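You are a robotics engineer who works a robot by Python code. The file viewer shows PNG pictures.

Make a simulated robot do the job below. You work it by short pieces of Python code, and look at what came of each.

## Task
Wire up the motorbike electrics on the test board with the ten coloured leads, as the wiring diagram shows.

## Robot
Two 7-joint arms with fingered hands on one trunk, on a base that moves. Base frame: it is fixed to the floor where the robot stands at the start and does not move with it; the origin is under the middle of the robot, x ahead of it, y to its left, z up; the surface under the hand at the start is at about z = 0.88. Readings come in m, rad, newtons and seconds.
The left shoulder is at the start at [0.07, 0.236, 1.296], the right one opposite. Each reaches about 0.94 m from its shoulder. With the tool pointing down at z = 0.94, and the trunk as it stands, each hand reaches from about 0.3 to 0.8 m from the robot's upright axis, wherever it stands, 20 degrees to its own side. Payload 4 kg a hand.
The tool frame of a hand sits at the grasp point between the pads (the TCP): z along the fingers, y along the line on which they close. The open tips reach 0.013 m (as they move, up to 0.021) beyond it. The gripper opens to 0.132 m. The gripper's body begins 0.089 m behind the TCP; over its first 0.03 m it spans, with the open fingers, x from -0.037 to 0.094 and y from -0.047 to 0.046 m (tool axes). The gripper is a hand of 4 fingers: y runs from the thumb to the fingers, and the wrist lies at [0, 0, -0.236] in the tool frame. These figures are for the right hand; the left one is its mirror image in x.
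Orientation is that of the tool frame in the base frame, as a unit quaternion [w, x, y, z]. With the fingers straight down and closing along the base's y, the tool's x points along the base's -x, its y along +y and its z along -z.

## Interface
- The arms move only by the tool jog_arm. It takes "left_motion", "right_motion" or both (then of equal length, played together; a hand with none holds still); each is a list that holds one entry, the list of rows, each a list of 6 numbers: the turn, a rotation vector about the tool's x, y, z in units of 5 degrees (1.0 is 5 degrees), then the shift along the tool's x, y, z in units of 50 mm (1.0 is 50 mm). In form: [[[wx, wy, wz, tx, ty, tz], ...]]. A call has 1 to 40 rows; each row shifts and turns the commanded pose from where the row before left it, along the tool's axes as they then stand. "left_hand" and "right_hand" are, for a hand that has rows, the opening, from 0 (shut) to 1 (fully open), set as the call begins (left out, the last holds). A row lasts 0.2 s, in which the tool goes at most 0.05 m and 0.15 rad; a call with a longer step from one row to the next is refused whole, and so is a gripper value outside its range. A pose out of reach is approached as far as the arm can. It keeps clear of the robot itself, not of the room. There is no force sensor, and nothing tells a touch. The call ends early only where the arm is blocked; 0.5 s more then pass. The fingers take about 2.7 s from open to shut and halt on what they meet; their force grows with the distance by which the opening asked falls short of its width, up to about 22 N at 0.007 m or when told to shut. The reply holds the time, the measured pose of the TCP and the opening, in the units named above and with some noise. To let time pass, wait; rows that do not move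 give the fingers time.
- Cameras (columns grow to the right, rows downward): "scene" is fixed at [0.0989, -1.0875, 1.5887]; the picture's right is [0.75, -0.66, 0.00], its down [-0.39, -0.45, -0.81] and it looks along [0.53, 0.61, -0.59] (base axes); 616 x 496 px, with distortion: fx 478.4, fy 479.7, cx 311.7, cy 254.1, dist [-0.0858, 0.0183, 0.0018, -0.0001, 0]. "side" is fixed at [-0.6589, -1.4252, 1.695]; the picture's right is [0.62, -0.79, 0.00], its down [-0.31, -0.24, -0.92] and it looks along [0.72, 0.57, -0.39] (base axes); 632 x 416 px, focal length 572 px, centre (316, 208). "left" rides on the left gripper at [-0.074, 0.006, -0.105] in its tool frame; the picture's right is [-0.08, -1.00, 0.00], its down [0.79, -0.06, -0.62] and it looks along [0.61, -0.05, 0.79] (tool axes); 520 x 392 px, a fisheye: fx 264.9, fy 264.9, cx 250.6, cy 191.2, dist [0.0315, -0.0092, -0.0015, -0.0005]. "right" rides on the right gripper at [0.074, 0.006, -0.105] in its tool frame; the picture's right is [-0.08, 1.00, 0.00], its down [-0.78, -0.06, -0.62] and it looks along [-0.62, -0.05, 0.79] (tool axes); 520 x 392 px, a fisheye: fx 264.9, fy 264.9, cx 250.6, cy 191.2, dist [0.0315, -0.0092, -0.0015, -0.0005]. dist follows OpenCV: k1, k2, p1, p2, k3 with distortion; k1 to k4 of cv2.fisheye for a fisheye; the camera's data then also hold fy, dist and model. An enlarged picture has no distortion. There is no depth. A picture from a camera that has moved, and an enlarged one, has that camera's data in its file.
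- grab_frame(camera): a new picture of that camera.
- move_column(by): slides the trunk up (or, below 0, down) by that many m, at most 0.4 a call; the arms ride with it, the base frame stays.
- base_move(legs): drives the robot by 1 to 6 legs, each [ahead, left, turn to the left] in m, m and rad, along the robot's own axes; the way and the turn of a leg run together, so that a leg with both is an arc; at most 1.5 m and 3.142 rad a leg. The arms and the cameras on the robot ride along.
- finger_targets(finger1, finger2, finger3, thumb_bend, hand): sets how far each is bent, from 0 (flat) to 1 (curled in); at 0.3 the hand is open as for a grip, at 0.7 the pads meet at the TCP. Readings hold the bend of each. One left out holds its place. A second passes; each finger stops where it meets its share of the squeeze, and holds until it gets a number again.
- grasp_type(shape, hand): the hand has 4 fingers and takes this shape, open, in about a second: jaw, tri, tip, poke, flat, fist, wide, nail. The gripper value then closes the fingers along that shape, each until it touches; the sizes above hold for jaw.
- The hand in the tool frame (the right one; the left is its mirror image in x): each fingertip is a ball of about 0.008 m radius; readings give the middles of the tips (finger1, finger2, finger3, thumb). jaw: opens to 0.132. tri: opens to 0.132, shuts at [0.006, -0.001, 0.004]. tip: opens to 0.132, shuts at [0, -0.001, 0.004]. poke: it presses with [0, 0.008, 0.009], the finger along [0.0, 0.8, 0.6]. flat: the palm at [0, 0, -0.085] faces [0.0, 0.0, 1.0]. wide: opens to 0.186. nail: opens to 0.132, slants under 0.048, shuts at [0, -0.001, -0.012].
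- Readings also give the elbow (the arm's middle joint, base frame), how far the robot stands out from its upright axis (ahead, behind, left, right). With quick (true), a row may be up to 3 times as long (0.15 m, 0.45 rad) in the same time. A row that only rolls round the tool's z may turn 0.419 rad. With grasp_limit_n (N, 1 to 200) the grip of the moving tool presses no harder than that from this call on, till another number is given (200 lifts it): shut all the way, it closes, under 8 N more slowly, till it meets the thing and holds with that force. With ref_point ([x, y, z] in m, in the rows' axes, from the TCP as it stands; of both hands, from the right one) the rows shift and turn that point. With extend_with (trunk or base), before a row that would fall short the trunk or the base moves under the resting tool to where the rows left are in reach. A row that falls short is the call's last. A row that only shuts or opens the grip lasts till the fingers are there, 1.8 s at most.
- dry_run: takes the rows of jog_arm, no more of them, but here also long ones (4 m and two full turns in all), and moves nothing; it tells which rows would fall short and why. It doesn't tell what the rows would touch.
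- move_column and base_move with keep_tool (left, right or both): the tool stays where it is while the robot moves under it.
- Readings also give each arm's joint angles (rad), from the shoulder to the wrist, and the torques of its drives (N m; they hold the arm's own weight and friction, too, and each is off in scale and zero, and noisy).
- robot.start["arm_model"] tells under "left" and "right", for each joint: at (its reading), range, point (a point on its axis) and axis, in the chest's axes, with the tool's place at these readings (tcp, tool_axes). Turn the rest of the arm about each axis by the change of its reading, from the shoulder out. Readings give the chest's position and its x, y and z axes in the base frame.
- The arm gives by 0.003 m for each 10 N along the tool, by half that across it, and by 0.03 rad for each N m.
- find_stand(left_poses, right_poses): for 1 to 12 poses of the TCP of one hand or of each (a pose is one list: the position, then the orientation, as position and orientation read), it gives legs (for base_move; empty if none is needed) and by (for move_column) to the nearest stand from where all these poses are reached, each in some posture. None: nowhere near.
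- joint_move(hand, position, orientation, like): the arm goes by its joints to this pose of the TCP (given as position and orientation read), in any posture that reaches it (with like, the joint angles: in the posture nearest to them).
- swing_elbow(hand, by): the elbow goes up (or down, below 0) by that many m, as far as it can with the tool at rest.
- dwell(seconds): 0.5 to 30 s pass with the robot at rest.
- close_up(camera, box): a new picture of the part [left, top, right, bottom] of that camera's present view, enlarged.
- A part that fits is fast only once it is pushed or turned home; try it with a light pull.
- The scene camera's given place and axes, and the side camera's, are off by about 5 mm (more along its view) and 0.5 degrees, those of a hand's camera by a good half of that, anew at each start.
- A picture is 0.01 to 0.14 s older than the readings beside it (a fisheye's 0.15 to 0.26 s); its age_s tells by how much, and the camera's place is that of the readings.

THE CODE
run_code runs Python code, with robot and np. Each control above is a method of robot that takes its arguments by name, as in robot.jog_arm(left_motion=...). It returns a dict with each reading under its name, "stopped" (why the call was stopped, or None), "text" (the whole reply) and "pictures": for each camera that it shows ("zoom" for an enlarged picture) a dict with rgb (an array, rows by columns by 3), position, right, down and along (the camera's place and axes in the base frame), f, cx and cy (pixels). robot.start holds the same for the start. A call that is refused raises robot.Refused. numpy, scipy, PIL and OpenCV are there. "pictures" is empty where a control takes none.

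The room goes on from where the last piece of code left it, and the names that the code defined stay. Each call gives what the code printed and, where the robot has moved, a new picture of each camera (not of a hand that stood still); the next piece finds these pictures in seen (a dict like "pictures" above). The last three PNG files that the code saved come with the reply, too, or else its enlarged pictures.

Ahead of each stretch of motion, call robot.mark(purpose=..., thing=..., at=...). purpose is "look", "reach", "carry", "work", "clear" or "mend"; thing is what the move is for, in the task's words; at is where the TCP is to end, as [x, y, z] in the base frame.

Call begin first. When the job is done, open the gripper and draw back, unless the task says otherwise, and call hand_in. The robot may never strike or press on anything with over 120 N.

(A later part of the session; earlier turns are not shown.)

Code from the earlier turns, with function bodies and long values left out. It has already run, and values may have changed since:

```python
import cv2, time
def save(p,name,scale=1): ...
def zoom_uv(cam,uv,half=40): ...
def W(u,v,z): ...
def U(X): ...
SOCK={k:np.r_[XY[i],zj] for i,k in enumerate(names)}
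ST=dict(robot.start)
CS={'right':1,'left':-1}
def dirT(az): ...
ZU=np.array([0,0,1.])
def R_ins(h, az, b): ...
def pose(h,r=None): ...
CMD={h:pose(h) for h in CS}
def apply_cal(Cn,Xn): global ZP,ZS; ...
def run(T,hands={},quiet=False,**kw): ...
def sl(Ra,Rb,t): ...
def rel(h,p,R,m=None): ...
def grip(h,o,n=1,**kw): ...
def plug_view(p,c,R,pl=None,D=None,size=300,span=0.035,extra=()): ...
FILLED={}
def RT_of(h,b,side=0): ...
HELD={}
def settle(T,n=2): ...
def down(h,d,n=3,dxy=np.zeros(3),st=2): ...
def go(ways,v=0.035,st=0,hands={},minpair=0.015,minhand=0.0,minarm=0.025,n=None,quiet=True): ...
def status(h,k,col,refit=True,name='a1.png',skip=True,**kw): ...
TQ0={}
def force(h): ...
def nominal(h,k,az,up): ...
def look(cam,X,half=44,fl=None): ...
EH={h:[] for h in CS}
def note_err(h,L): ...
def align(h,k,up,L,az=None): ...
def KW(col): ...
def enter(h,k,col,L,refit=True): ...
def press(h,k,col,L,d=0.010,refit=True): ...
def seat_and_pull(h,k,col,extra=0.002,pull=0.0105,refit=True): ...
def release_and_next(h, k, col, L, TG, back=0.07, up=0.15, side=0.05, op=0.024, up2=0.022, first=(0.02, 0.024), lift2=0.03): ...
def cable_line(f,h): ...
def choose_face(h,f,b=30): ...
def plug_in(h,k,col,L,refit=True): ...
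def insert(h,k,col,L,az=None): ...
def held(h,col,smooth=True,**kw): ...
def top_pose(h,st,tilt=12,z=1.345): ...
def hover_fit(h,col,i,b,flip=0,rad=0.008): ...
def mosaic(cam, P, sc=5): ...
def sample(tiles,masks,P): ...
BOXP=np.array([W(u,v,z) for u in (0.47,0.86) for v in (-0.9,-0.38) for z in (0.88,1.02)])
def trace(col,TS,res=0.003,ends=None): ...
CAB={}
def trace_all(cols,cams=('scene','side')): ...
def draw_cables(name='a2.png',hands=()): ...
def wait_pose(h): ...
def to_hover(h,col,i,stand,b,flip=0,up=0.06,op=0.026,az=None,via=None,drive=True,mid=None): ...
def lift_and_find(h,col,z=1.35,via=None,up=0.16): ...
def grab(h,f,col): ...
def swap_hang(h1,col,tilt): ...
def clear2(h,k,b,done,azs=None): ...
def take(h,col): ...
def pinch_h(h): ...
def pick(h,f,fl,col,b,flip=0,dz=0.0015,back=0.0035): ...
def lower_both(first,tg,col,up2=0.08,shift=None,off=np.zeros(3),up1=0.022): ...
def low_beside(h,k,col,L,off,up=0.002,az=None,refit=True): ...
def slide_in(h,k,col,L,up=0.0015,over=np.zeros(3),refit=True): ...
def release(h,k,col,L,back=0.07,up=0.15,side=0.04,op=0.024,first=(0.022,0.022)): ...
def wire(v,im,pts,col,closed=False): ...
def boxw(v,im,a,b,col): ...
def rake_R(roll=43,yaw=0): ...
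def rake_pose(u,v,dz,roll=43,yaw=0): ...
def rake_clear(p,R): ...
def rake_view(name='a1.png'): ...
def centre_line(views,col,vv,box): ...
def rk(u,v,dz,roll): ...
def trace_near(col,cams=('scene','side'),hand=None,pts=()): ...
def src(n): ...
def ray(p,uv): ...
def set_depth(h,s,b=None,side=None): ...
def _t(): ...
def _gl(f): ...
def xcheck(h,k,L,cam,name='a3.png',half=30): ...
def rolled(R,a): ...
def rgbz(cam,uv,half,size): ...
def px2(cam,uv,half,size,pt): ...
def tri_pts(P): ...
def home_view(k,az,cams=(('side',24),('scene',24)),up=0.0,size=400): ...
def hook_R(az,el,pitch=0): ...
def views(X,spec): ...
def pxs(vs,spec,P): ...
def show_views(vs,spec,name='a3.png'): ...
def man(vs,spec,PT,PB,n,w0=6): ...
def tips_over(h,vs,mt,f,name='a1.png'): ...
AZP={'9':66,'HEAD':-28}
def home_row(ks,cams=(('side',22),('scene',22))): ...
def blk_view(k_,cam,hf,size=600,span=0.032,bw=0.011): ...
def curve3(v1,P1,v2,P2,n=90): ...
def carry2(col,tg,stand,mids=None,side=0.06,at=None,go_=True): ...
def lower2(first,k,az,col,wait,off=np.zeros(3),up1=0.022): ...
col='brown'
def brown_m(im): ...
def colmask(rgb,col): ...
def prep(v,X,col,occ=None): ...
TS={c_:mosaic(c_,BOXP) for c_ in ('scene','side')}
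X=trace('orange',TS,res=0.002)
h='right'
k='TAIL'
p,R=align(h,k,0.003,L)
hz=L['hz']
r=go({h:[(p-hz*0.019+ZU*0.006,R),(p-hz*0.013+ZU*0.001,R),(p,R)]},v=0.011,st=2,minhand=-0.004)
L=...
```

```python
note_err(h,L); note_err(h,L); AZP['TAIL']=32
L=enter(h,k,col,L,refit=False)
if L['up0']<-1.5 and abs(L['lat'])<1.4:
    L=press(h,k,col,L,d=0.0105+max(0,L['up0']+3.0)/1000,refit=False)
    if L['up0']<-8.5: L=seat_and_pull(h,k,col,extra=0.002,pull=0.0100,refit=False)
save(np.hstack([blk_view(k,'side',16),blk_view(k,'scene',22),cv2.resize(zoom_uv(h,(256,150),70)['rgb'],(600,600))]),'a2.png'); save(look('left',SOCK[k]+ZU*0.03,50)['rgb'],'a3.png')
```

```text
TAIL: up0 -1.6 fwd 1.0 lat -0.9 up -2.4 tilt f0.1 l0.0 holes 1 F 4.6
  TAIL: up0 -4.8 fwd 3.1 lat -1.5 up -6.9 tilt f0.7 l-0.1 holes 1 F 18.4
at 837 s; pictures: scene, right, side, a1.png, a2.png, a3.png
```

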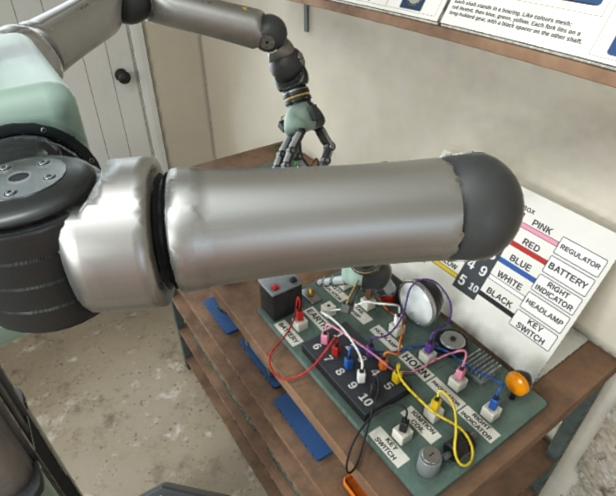

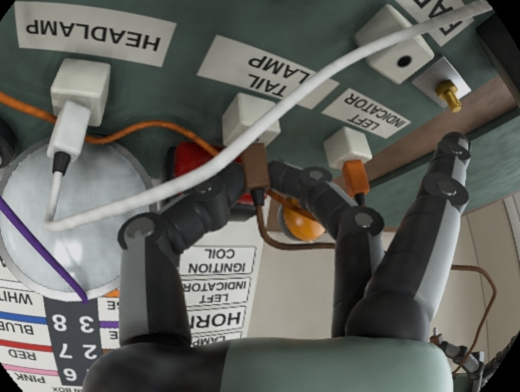

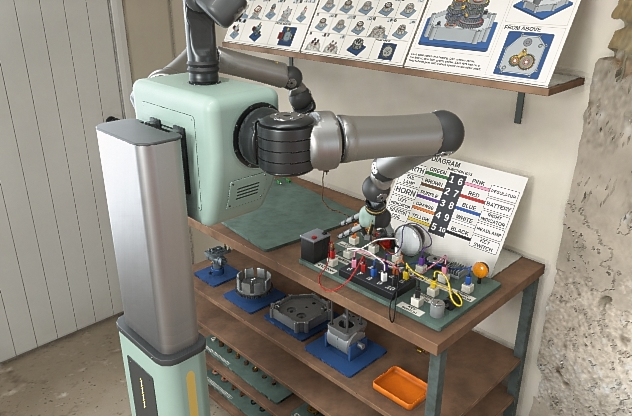

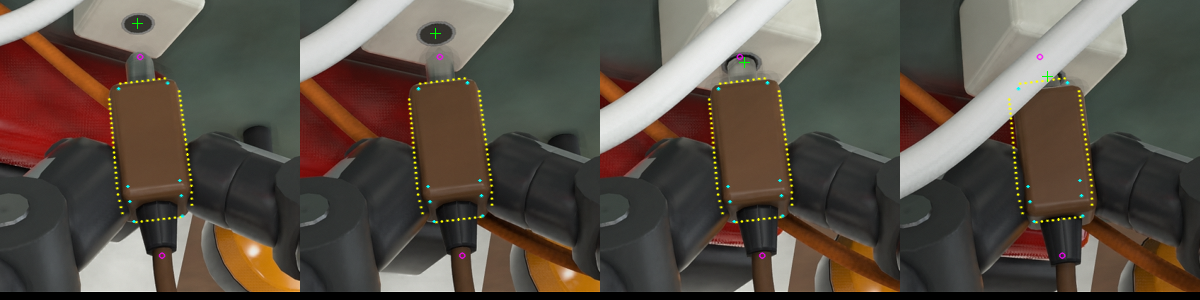

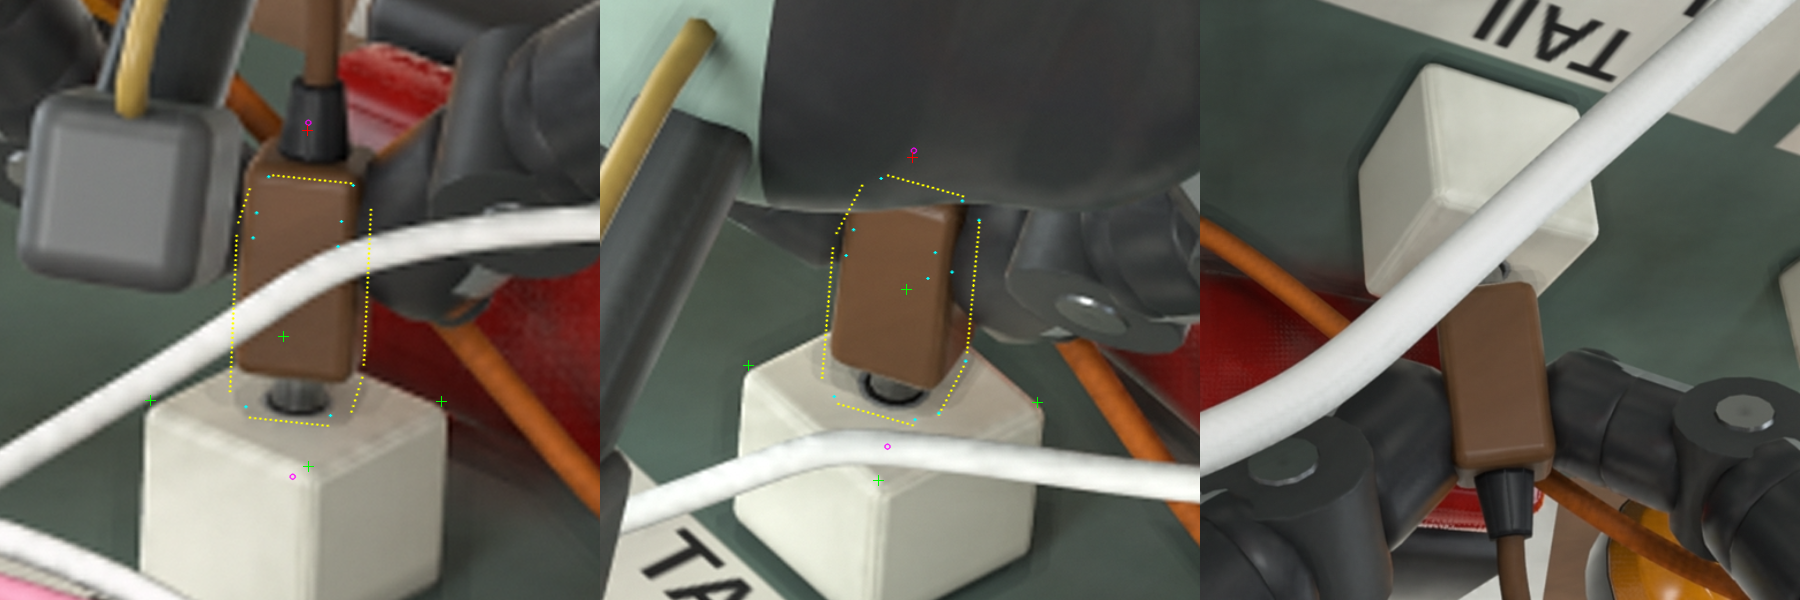

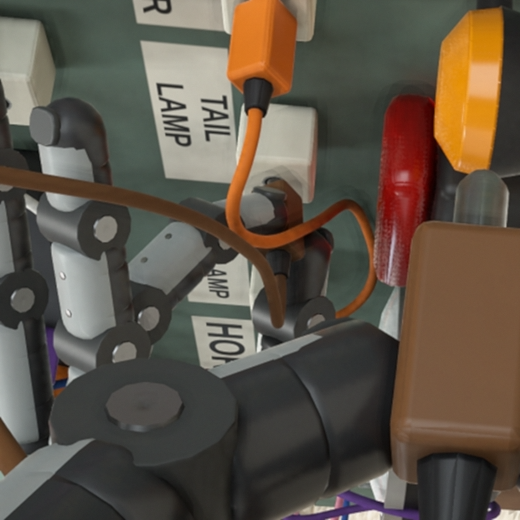

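```python
p,R=CMD[h]; hz=L['hz']; lat=np.cross(ZU,hz); d_=-hz*0.0022+lat*0.0009
run(settle({h:[(p+d_*0.5+ZU*0.002,R),(p+d_+ZU*0.004,R)]}),quiet=True)
L=status(h,k,col,refit=False); H0=dict(HELD[h]); H0['ds']=list(HELD[h]['ds'])
z,f=held(h,col); HN=dict(HELD[h]); HELD[h]=H0
save(np.hstack([blk_view(k,'side',16),plug_view(z,f['c'],f['R'],size=600,span=0.028),blk_view(k,'left',30)]),'a2.png')
```

```text
TAIL: up0 -7.6 fwd 1.9 lat -0.2 up -8.9 tilt f0.3 l-0.1 holes 1 F 8.2
 held right b 29.5 side -3.7 pinch [-2.8  0.9 -3.2] tip [14.5 -1.6 23.6] dd -2.0 q [3.7, 1.8, 1.4] 0.7 1.4
at 838 s; pictures: scene, side, a1.png, a2.png
```

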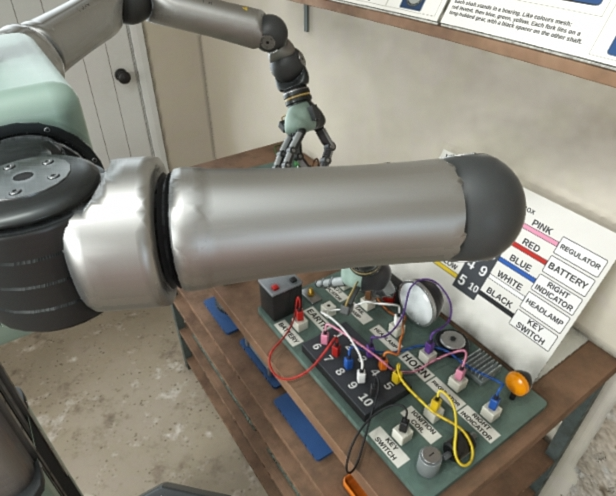

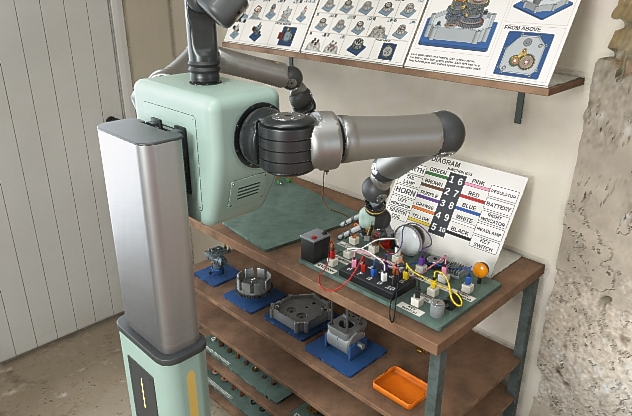

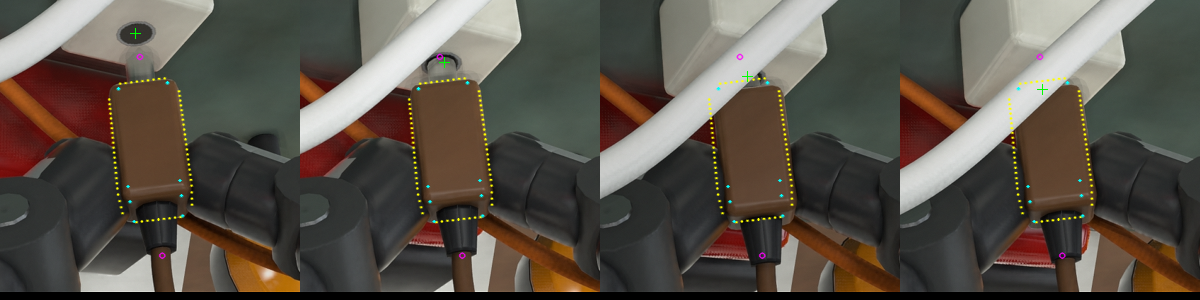

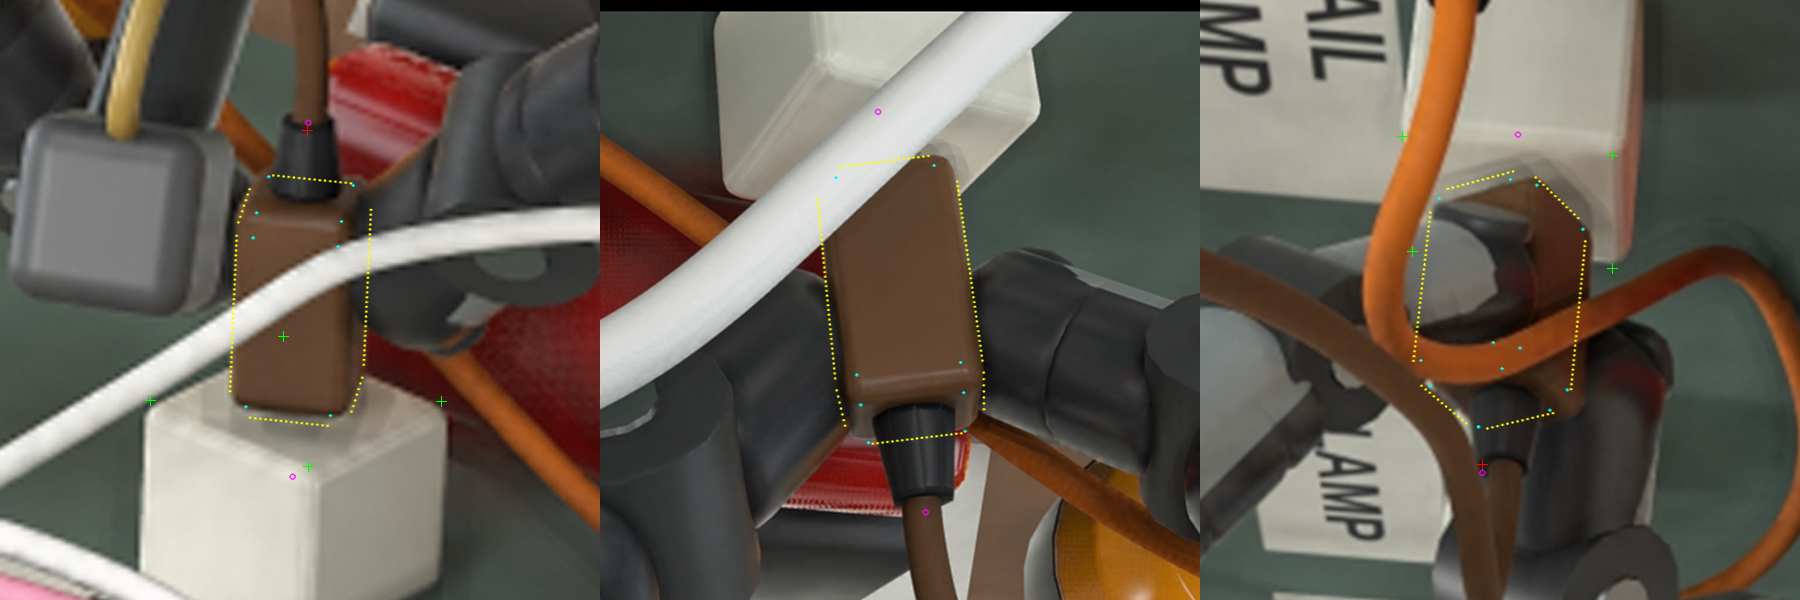

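```python
HELD[h]=HN; p,R=CMD[h]; d_=-hz*0.0014+lat*0.0003
run(settle({h:[(p+d_*0.7-ZU*0.001,R),(p+d_-ZU*0.003,R),(p+d_-ZU*0.005,R)]}),quiet=True)
L=status(h,k,col,refit=False)
save(np.hstack([blk_view(k,'side',16),blk_view(k,'scene',22),blk_view(k,'left',30)]),'a2.png')
```

```text
TAIL: up0 -9.3 fwd -0.6 lat -0.8 up -8.9 tilt f0.2 l-0.4 holes 1 F 13.2
at 839 s; pictures: scene, side, a1.png, a2.png
```

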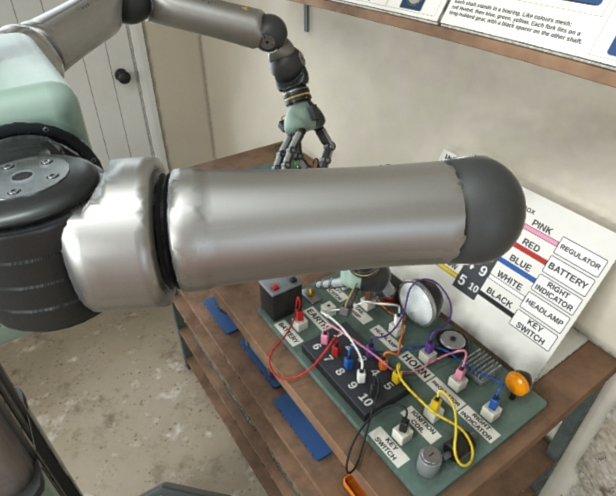

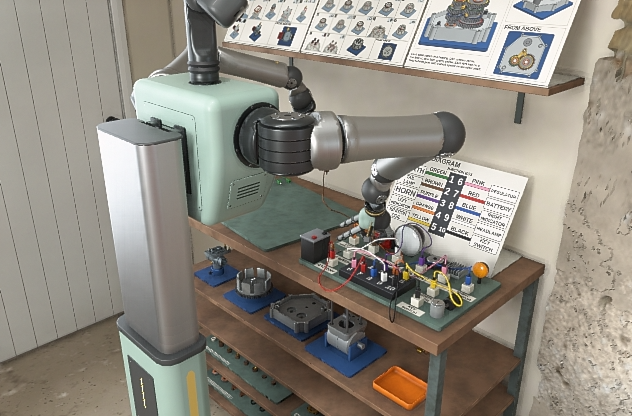

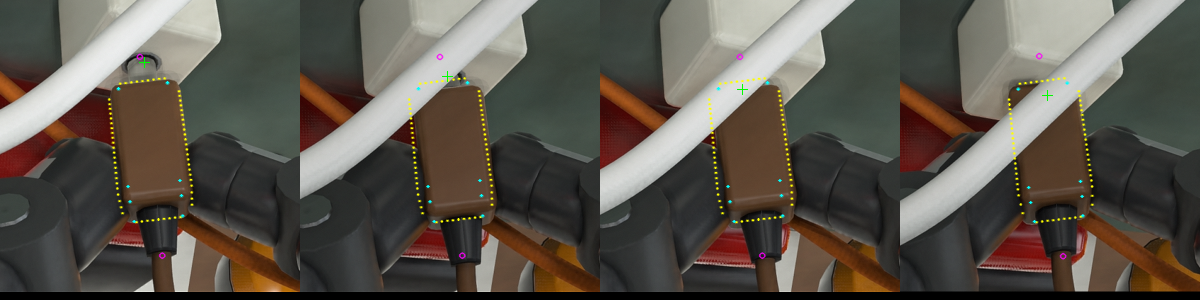

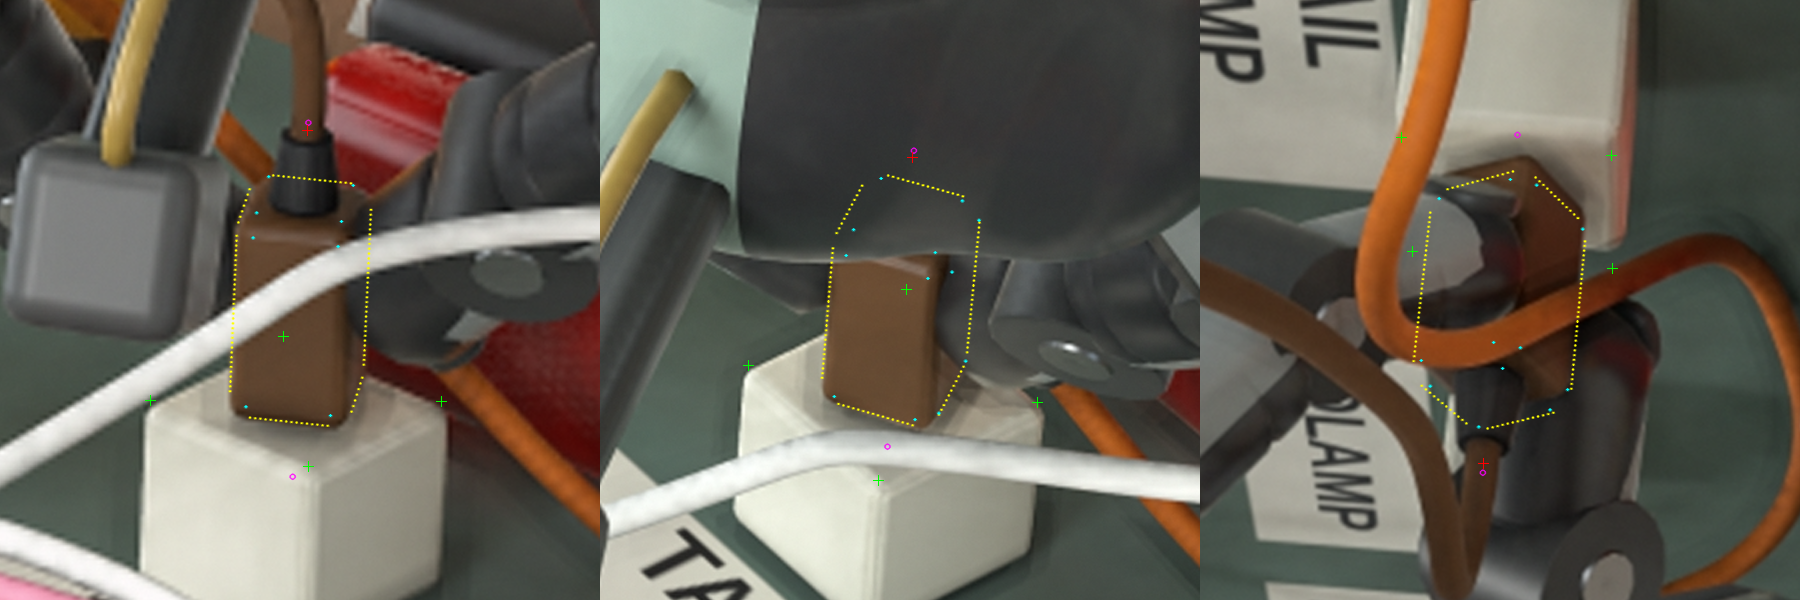

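```python
down(h,0.0015,n=1,st=0); print('pressed',round(force(h),1))
p,R=CMD[h]; run(settle({h:[(p+ZU*0.003+hz*0.0002,R),(p+ZU*0.0065+hz*0.0006,R),(p+ZU*0.0098+hz*0.001,R)]}),quiet=True)
L=status(h,k,col,refit=False)
save(np.hstack([blk_view(k,'side',16),blk_view(k,'scene',22),blk_view(k,'left',30)]),'a2.png')
```

```text
pressed 16.7
  TAIL: up0 -9.0 fwd 0.1 lat 0.0 up -9.1 tilt f-0.2 l-0.2 holes 1 F 3.1
at 840 s; pictures: scene, side, a1.png, a2.png
```

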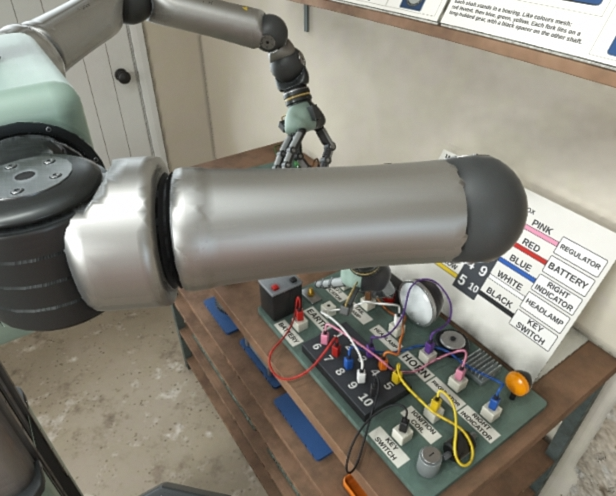

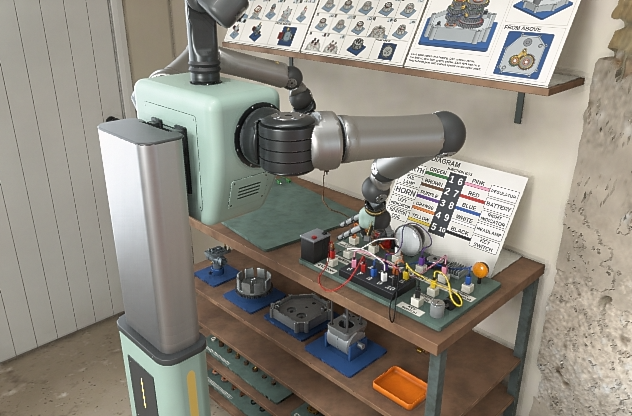

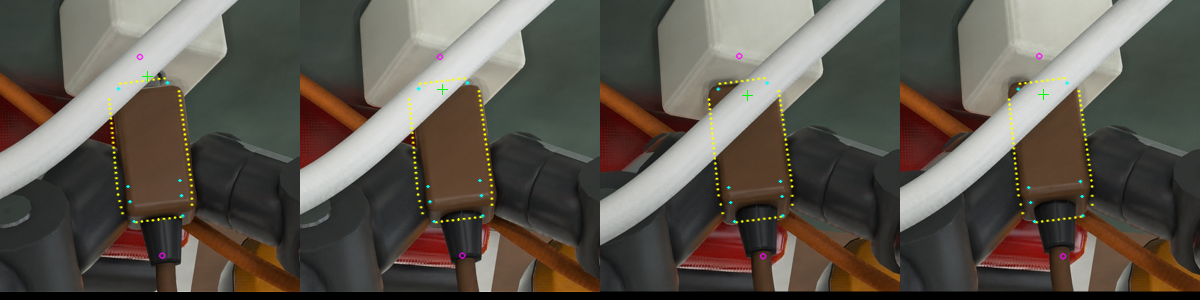

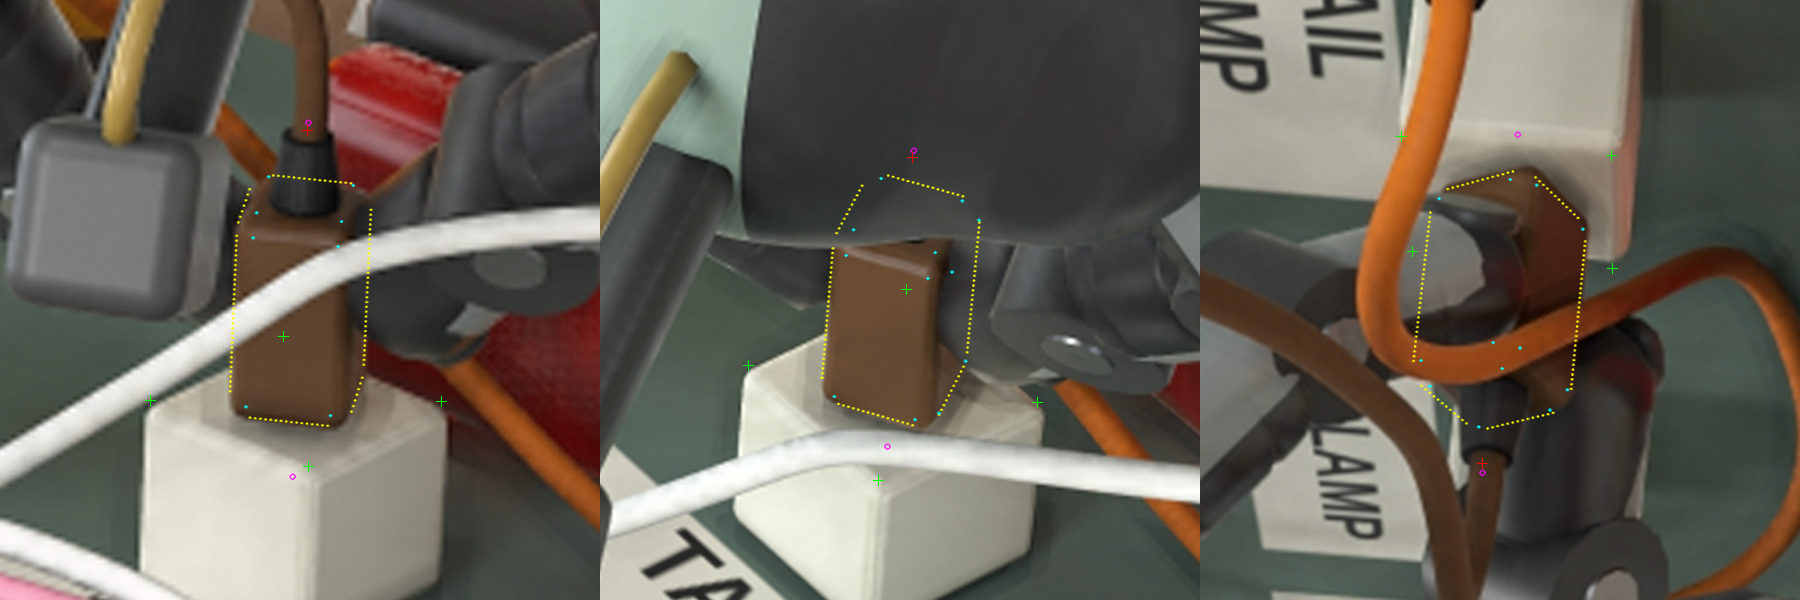

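```python
down(h,-0.002,n=1); L=status(h,k,col,refit=False); im0=blk_view(k,'side',16)
p,R=CMD[h]; end=W(0.66,-0.76,1.14)
robot.mark(purpose='clear',thing='brown plug in socket TAIL LAMP',at=[float(x) for x in end])
grip(h,0.023/0.132,n=2); FILLED[k]=col; HELD.pop(h,None); TQ0.pop(h,None)
r=go({h:[(p-hz*0.013+ZU*0.007,R),(p-hz*0.026+ZU*0.035,R),(p-hz*0.04+ZU*0.075,R)]},v=0.02,minhand=-0.004)
save(np.hstack([im0,blk_view(k,'side',16)]),'a2.png'); save(look('left',SOCK[k]+ZU*0.04,70)['rgb'],'a3.png')
```

```text
TAIL: up0 -8.6 fwd -0.8 lat -0.4 up -8.1 tilt f-0.4 l-0.2 holes 1 F -0.5
 grip right t 841.8 open 0.0237 [0.02, 0.63, 0.0, 0.63] [-0.0007, 0.0199, 0.0055] [0.0001, -0.0222, 0.0039]
at 844 s; pictures: scene, right, side, a1.png, a2.png, a3.png
```

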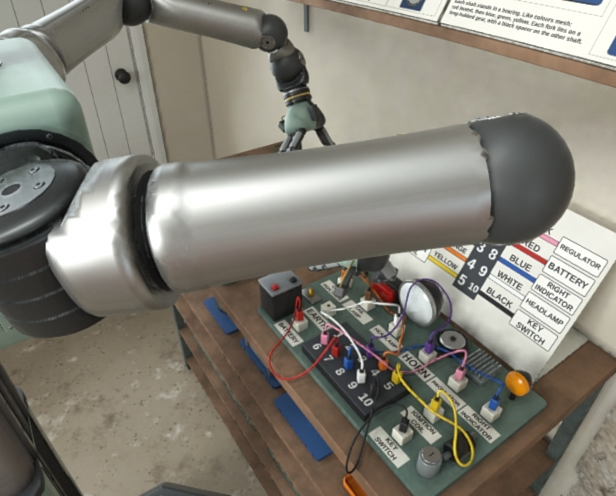

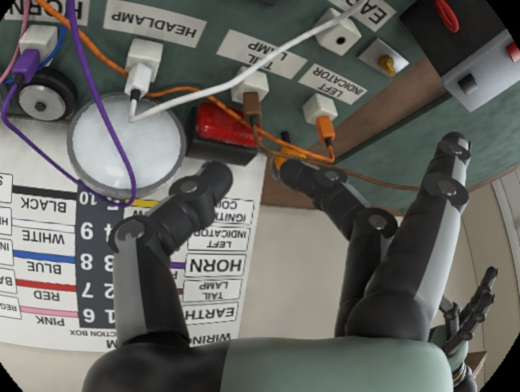

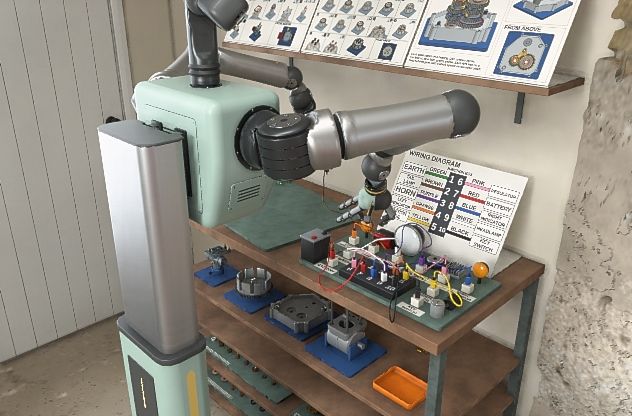

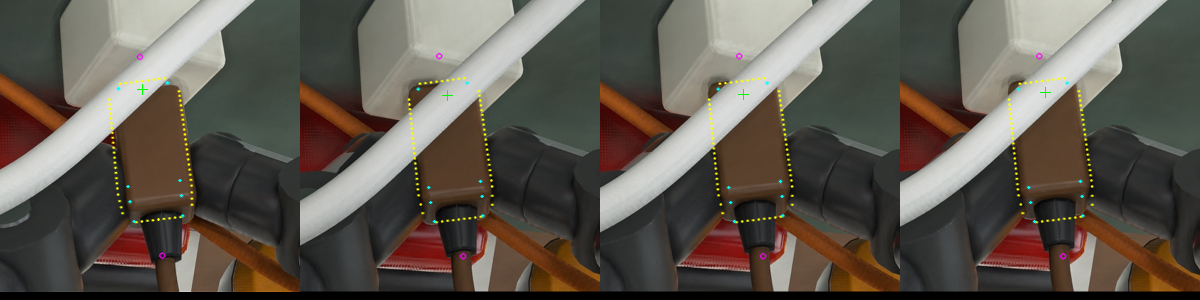

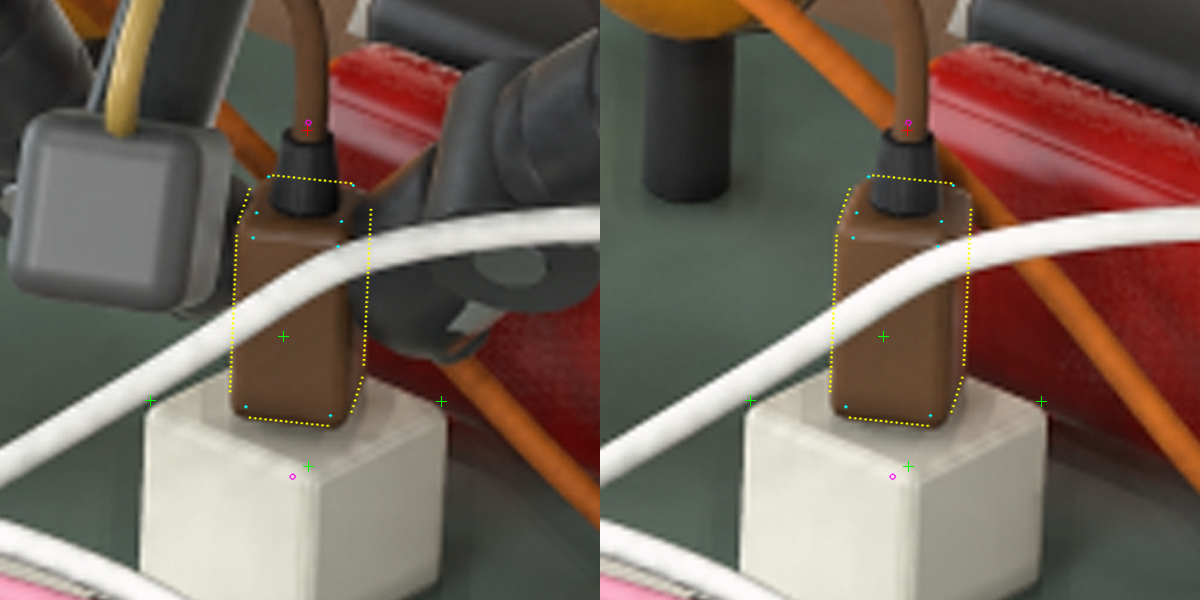

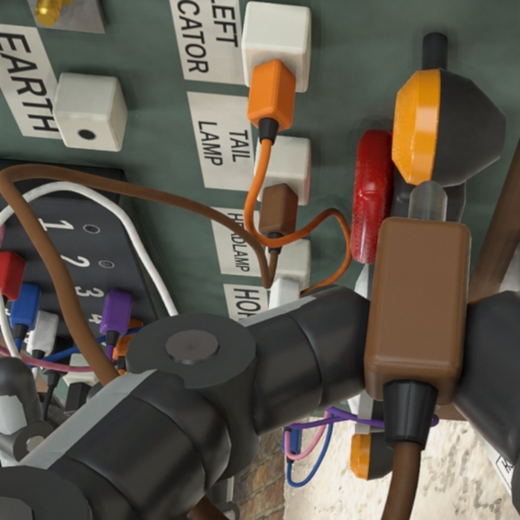

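```python
r=go({'right':[(W(0.68,-0.60,1.11),R_ins('right',42,30)),(W(0.64,-0.90,1.12),R_ins('right',75,32))]},v=0.036,quiet=False)
h='left'; k='2'; held(h,col); print(np.round(np.array(HELD[h]['ds'])*1000,1))
p_,R_=nominal(h,k,-33,0.045); tg=rel(h,p_,R_,pose(h)); RL=CMD[h][1]
robot.mark(purpose='carry',thing='brown plug to socket 2',at=[float(x) for x in SOCK[k]+ZU*0.017])
wl=[(W(0.765,-0.45,1.16),sl(RL,tg[1],0.45)),(W(0.765,-0.63,1.135),tg[1]),(W(0.715,-0.635,1.06),tg[1]),(tg[0]+W(0.01,-0.006,0.028),tg[1]),tg]
r=go({h:wl},v=0.034,st=2,quiet=False) if r is not None else None
if r is not None:
    L=status(h,k,col,skip=False); print(np.round(np.array(HELD[h]['ds'])*1000,1))
    save(look('scene',W(0.66,-0.60,0.98),100)['rgb'],'a2.png'); save(look('right',W(0.66,-0.62,0.97),75)['rgb'],'a3.png')
```

```text
sim right jm,arm,hand,err [0.114 0.216 0.044 0.   ] [ 1.65  1.42 -1.6   1.61 -1.35  0.51 -1.05]
 sim rows 16 pair 0.161
 ran right t 847.9 err [1.4 0.1 0.6] 0.15 open 0.0231 q [ 2.11  1.41 -2.13  1.65 -1.23  0.56 -1.  ]
 held left b 28.3 side -2.8 pinch [-2.4 -2.2 -4.4] tip [-15.    0.   23.1] dd -0.4 q [3.3, 3.0, 2.2] 0.6 1.3
[17.5 17.5 14.5 14.6 14.5 14.6 14.7]
 sim left jm,arm,hand,err [0.358 0.074 0.061 0.   ] [ 1.45  0.08 -1.78  1.74 -1.1  -0.58  0.98]
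 sim rows 24 pair 0.162
 ran left t 853.5 err [-0.4  1.7 -0. ] 0.14 open 0.1034 q [ 1.62  0.03 -1.98  1.78 -0.94 -0.49  1.11]
 held left b 31.5 side -1.8 pinch [-3.2 -1.9 -3.1] tip [-15.3   0.2  23.5] dd 1.1 q [3.6, 3.6, 2.2] 0.6 1.4
  2: up0 45.7 fwd 0.1 lat -0.8 up 45.6 tilt f-2.8 l1.8 holes 3 F 0.0
[17.5 17.5 14.5 14.6 14.5 14.6 14.7 14.9]
at 854 s; pictures: scene, right, left, side, a1.png, a2.png, a3.png
```

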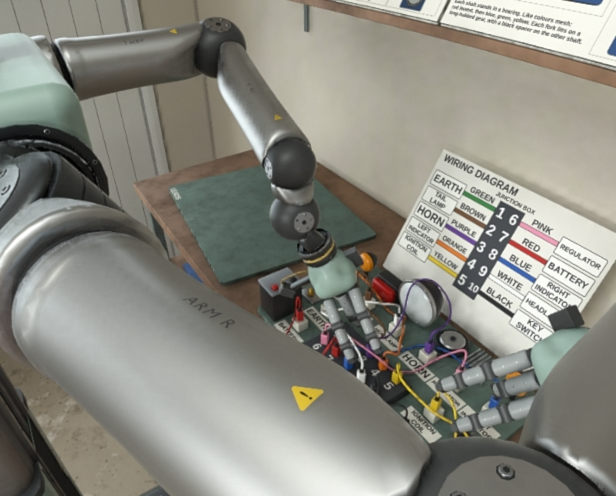

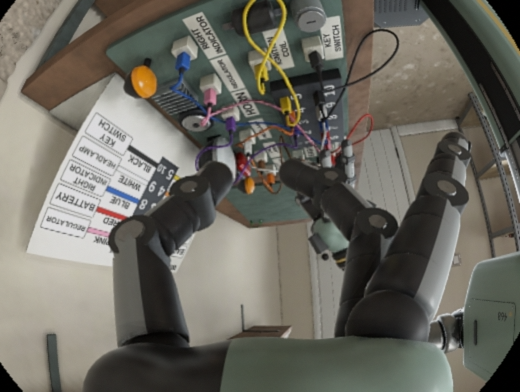

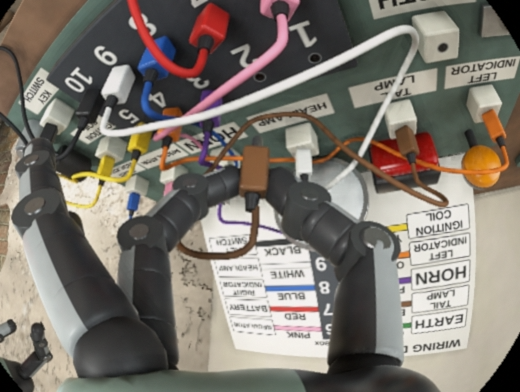

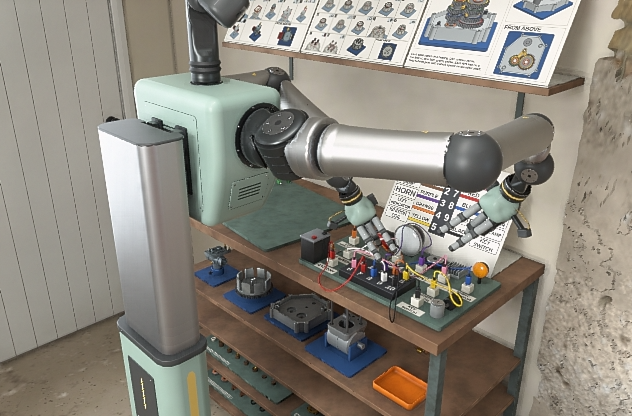

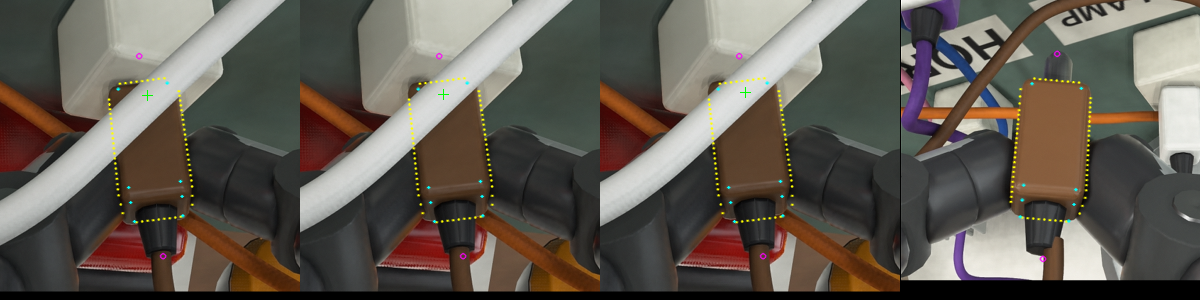

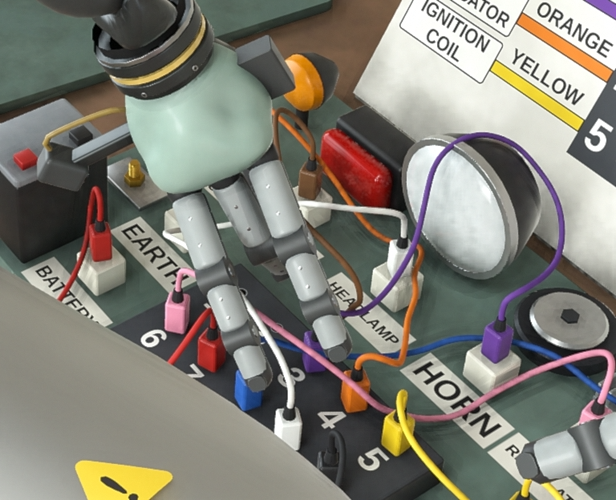

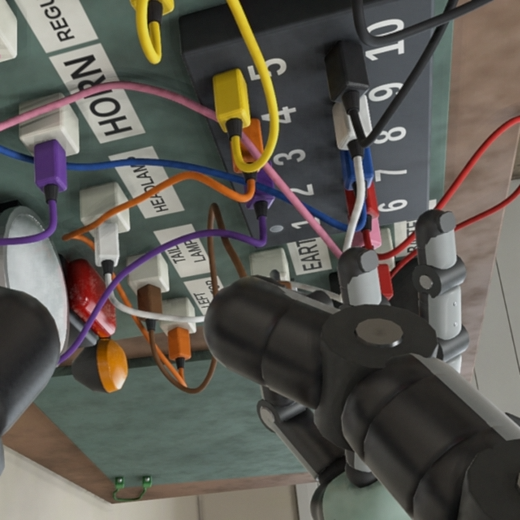

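```python
RT_=RT_of(h,29.5,-2.3); HELD[h].update(b=29.5,side=-2.3,R=RT_,c=np.array([-0.0150,0.0001,0.0234])-RT_[:,0]*0.021,ds=[0.0150]*6)
L=status(h,k,col,skip=False,refit=False)
TQ0.pop(h,None); EH[h]=[]; note_err(h,L); p,R=align(h,k,0.003,L)
r=go({h:[(p+ZU*0.02,R),(p,R)]},v=0.013,st=2,minhand=-0.004)
if r is not None:
    TQ0[h]=np.array(ST[h+'_joint torques']); L=status(h,k,col,skip=False,refit=False); note_err(h,L); print('  errs',np.round(U(np.array(EH[h]))*1000,1).tolist())
    save(zoom_uv(h,(256,150),70),'a2.png')
    save(np.hstack([cv2.resize(look(c_,SOCK[k]+ZU*0.012,hf)['rgb'],sz) for c_,hf,sz in (('right',30,(500,500)),('scene',24,(620,500)),('side',22,(760,500)))]),'a3.png')
```

```text
2: up0 46.1 fwd 0.6 lat -0.7 up 45.7 tilt f-0.8 l2.3 holes 3 F 0.0
  2: up0 2.6 fwd -0.8 lat 1.0 up 3.2 tilt f-0.3 l0.4 holes 3 F 0.0
  errs [[-0.8, -0.6, 0.2], [-0.9, 0.5, 0.4]]
at 855 s; pictures: scene, left, side, a1.png, a2.png, a3.png
```

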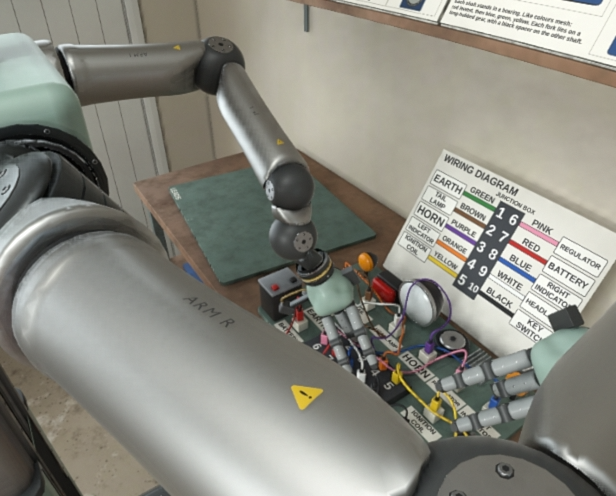

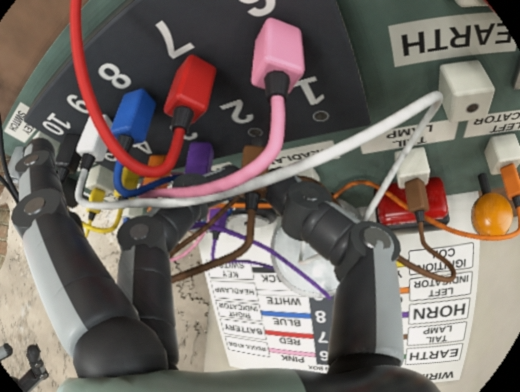

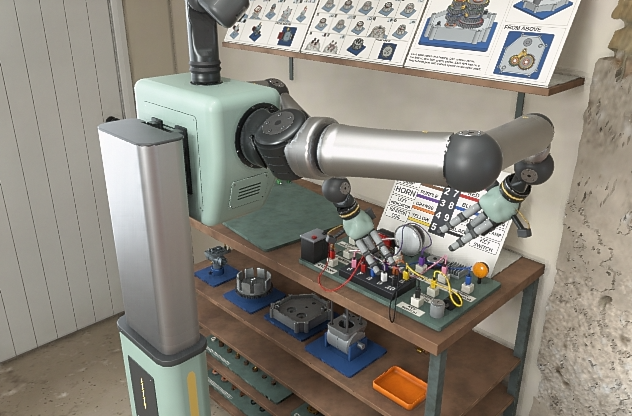

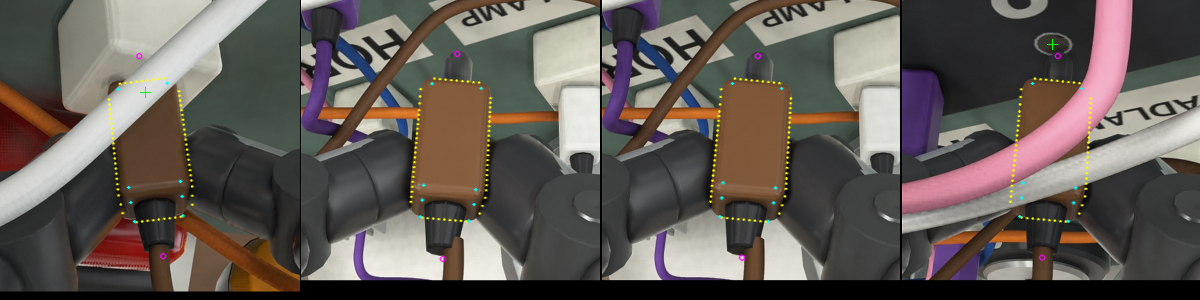

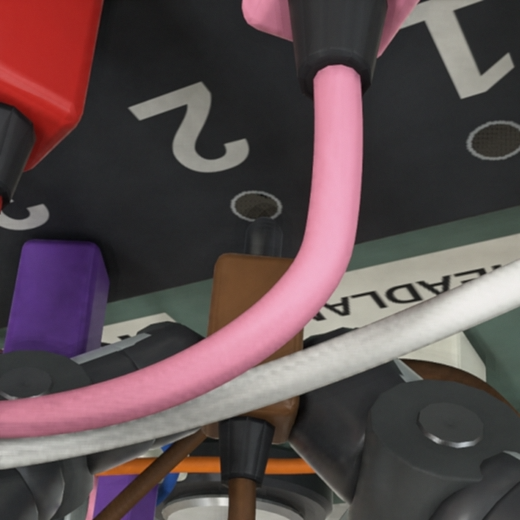

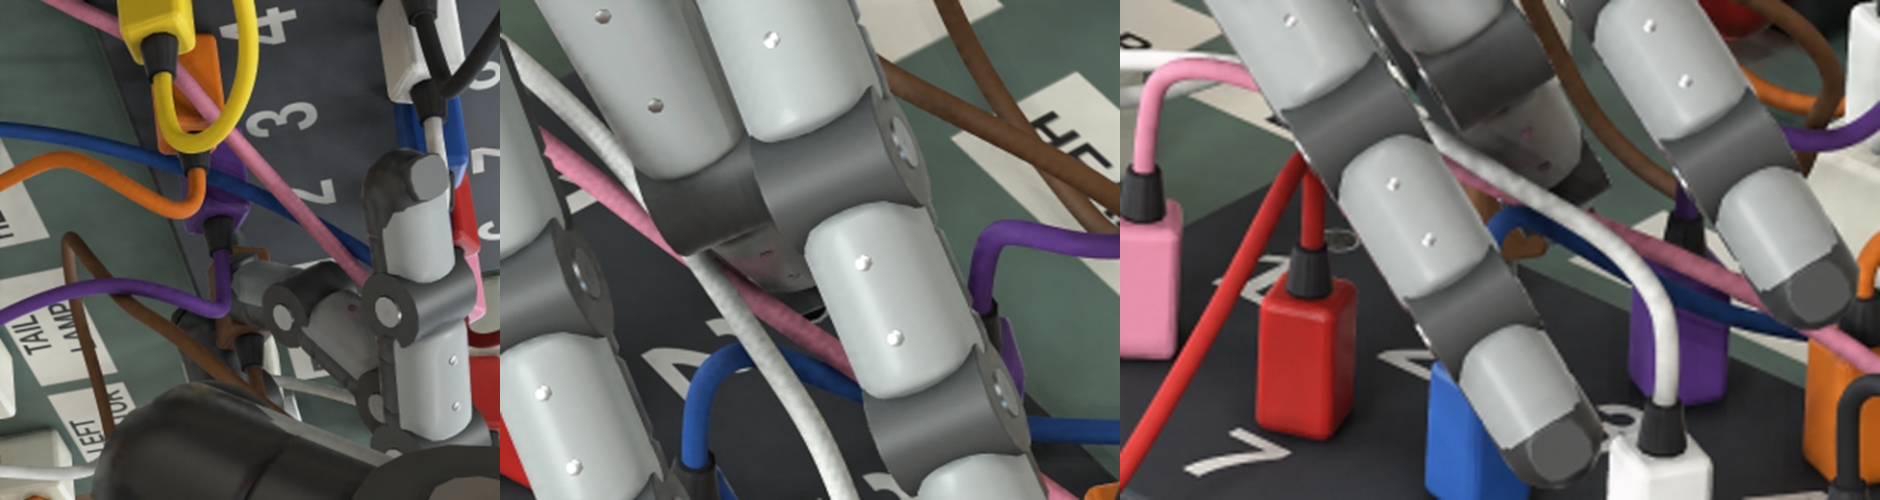

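```python
def press2(h,k,col,L,d,refit=False,bk=0.0007):
    p,R=CMD[h]; n=4; run(settle({h:[(p-ZU*d*(i+1)/n-L['hz']*bk*min(1,(i+1)/2),R) for i in range(n)]}),quiet=True); return status(h,k,col,refit=refit)
note_err(h,L); note_err(h,L); AZP['2']=-33
L=enter(h,k,col,L,refit=False); im1=zoom_uv(h,(256,150),60)['rgb']
if L['up0']<-1.5 and abs(L['lat'])<1.4:
    L=press2(h,k,col,L,0.0100+max(0,L['up0']+3.0)/1000,bk=0.0005 if L['fwd']>-0.3 else 0)
save(np.hstack([im1,zoom_uv(h,(256,150),60)['rgb']]),'a2.png')
```

```text
2: up0 -3.1 fwd 0.6 lat -0.4 up -3.5 tilt f0.3 l-0.1 holes 2 F 5.5
  2: up0 -9.7 fwd 1.1 lat -0.1 up -10.4 tilt f0.4 l-0.3 holes 2 F 13.2
at 858 s; pictures: scene, left, side, a1.png, a2.png
```

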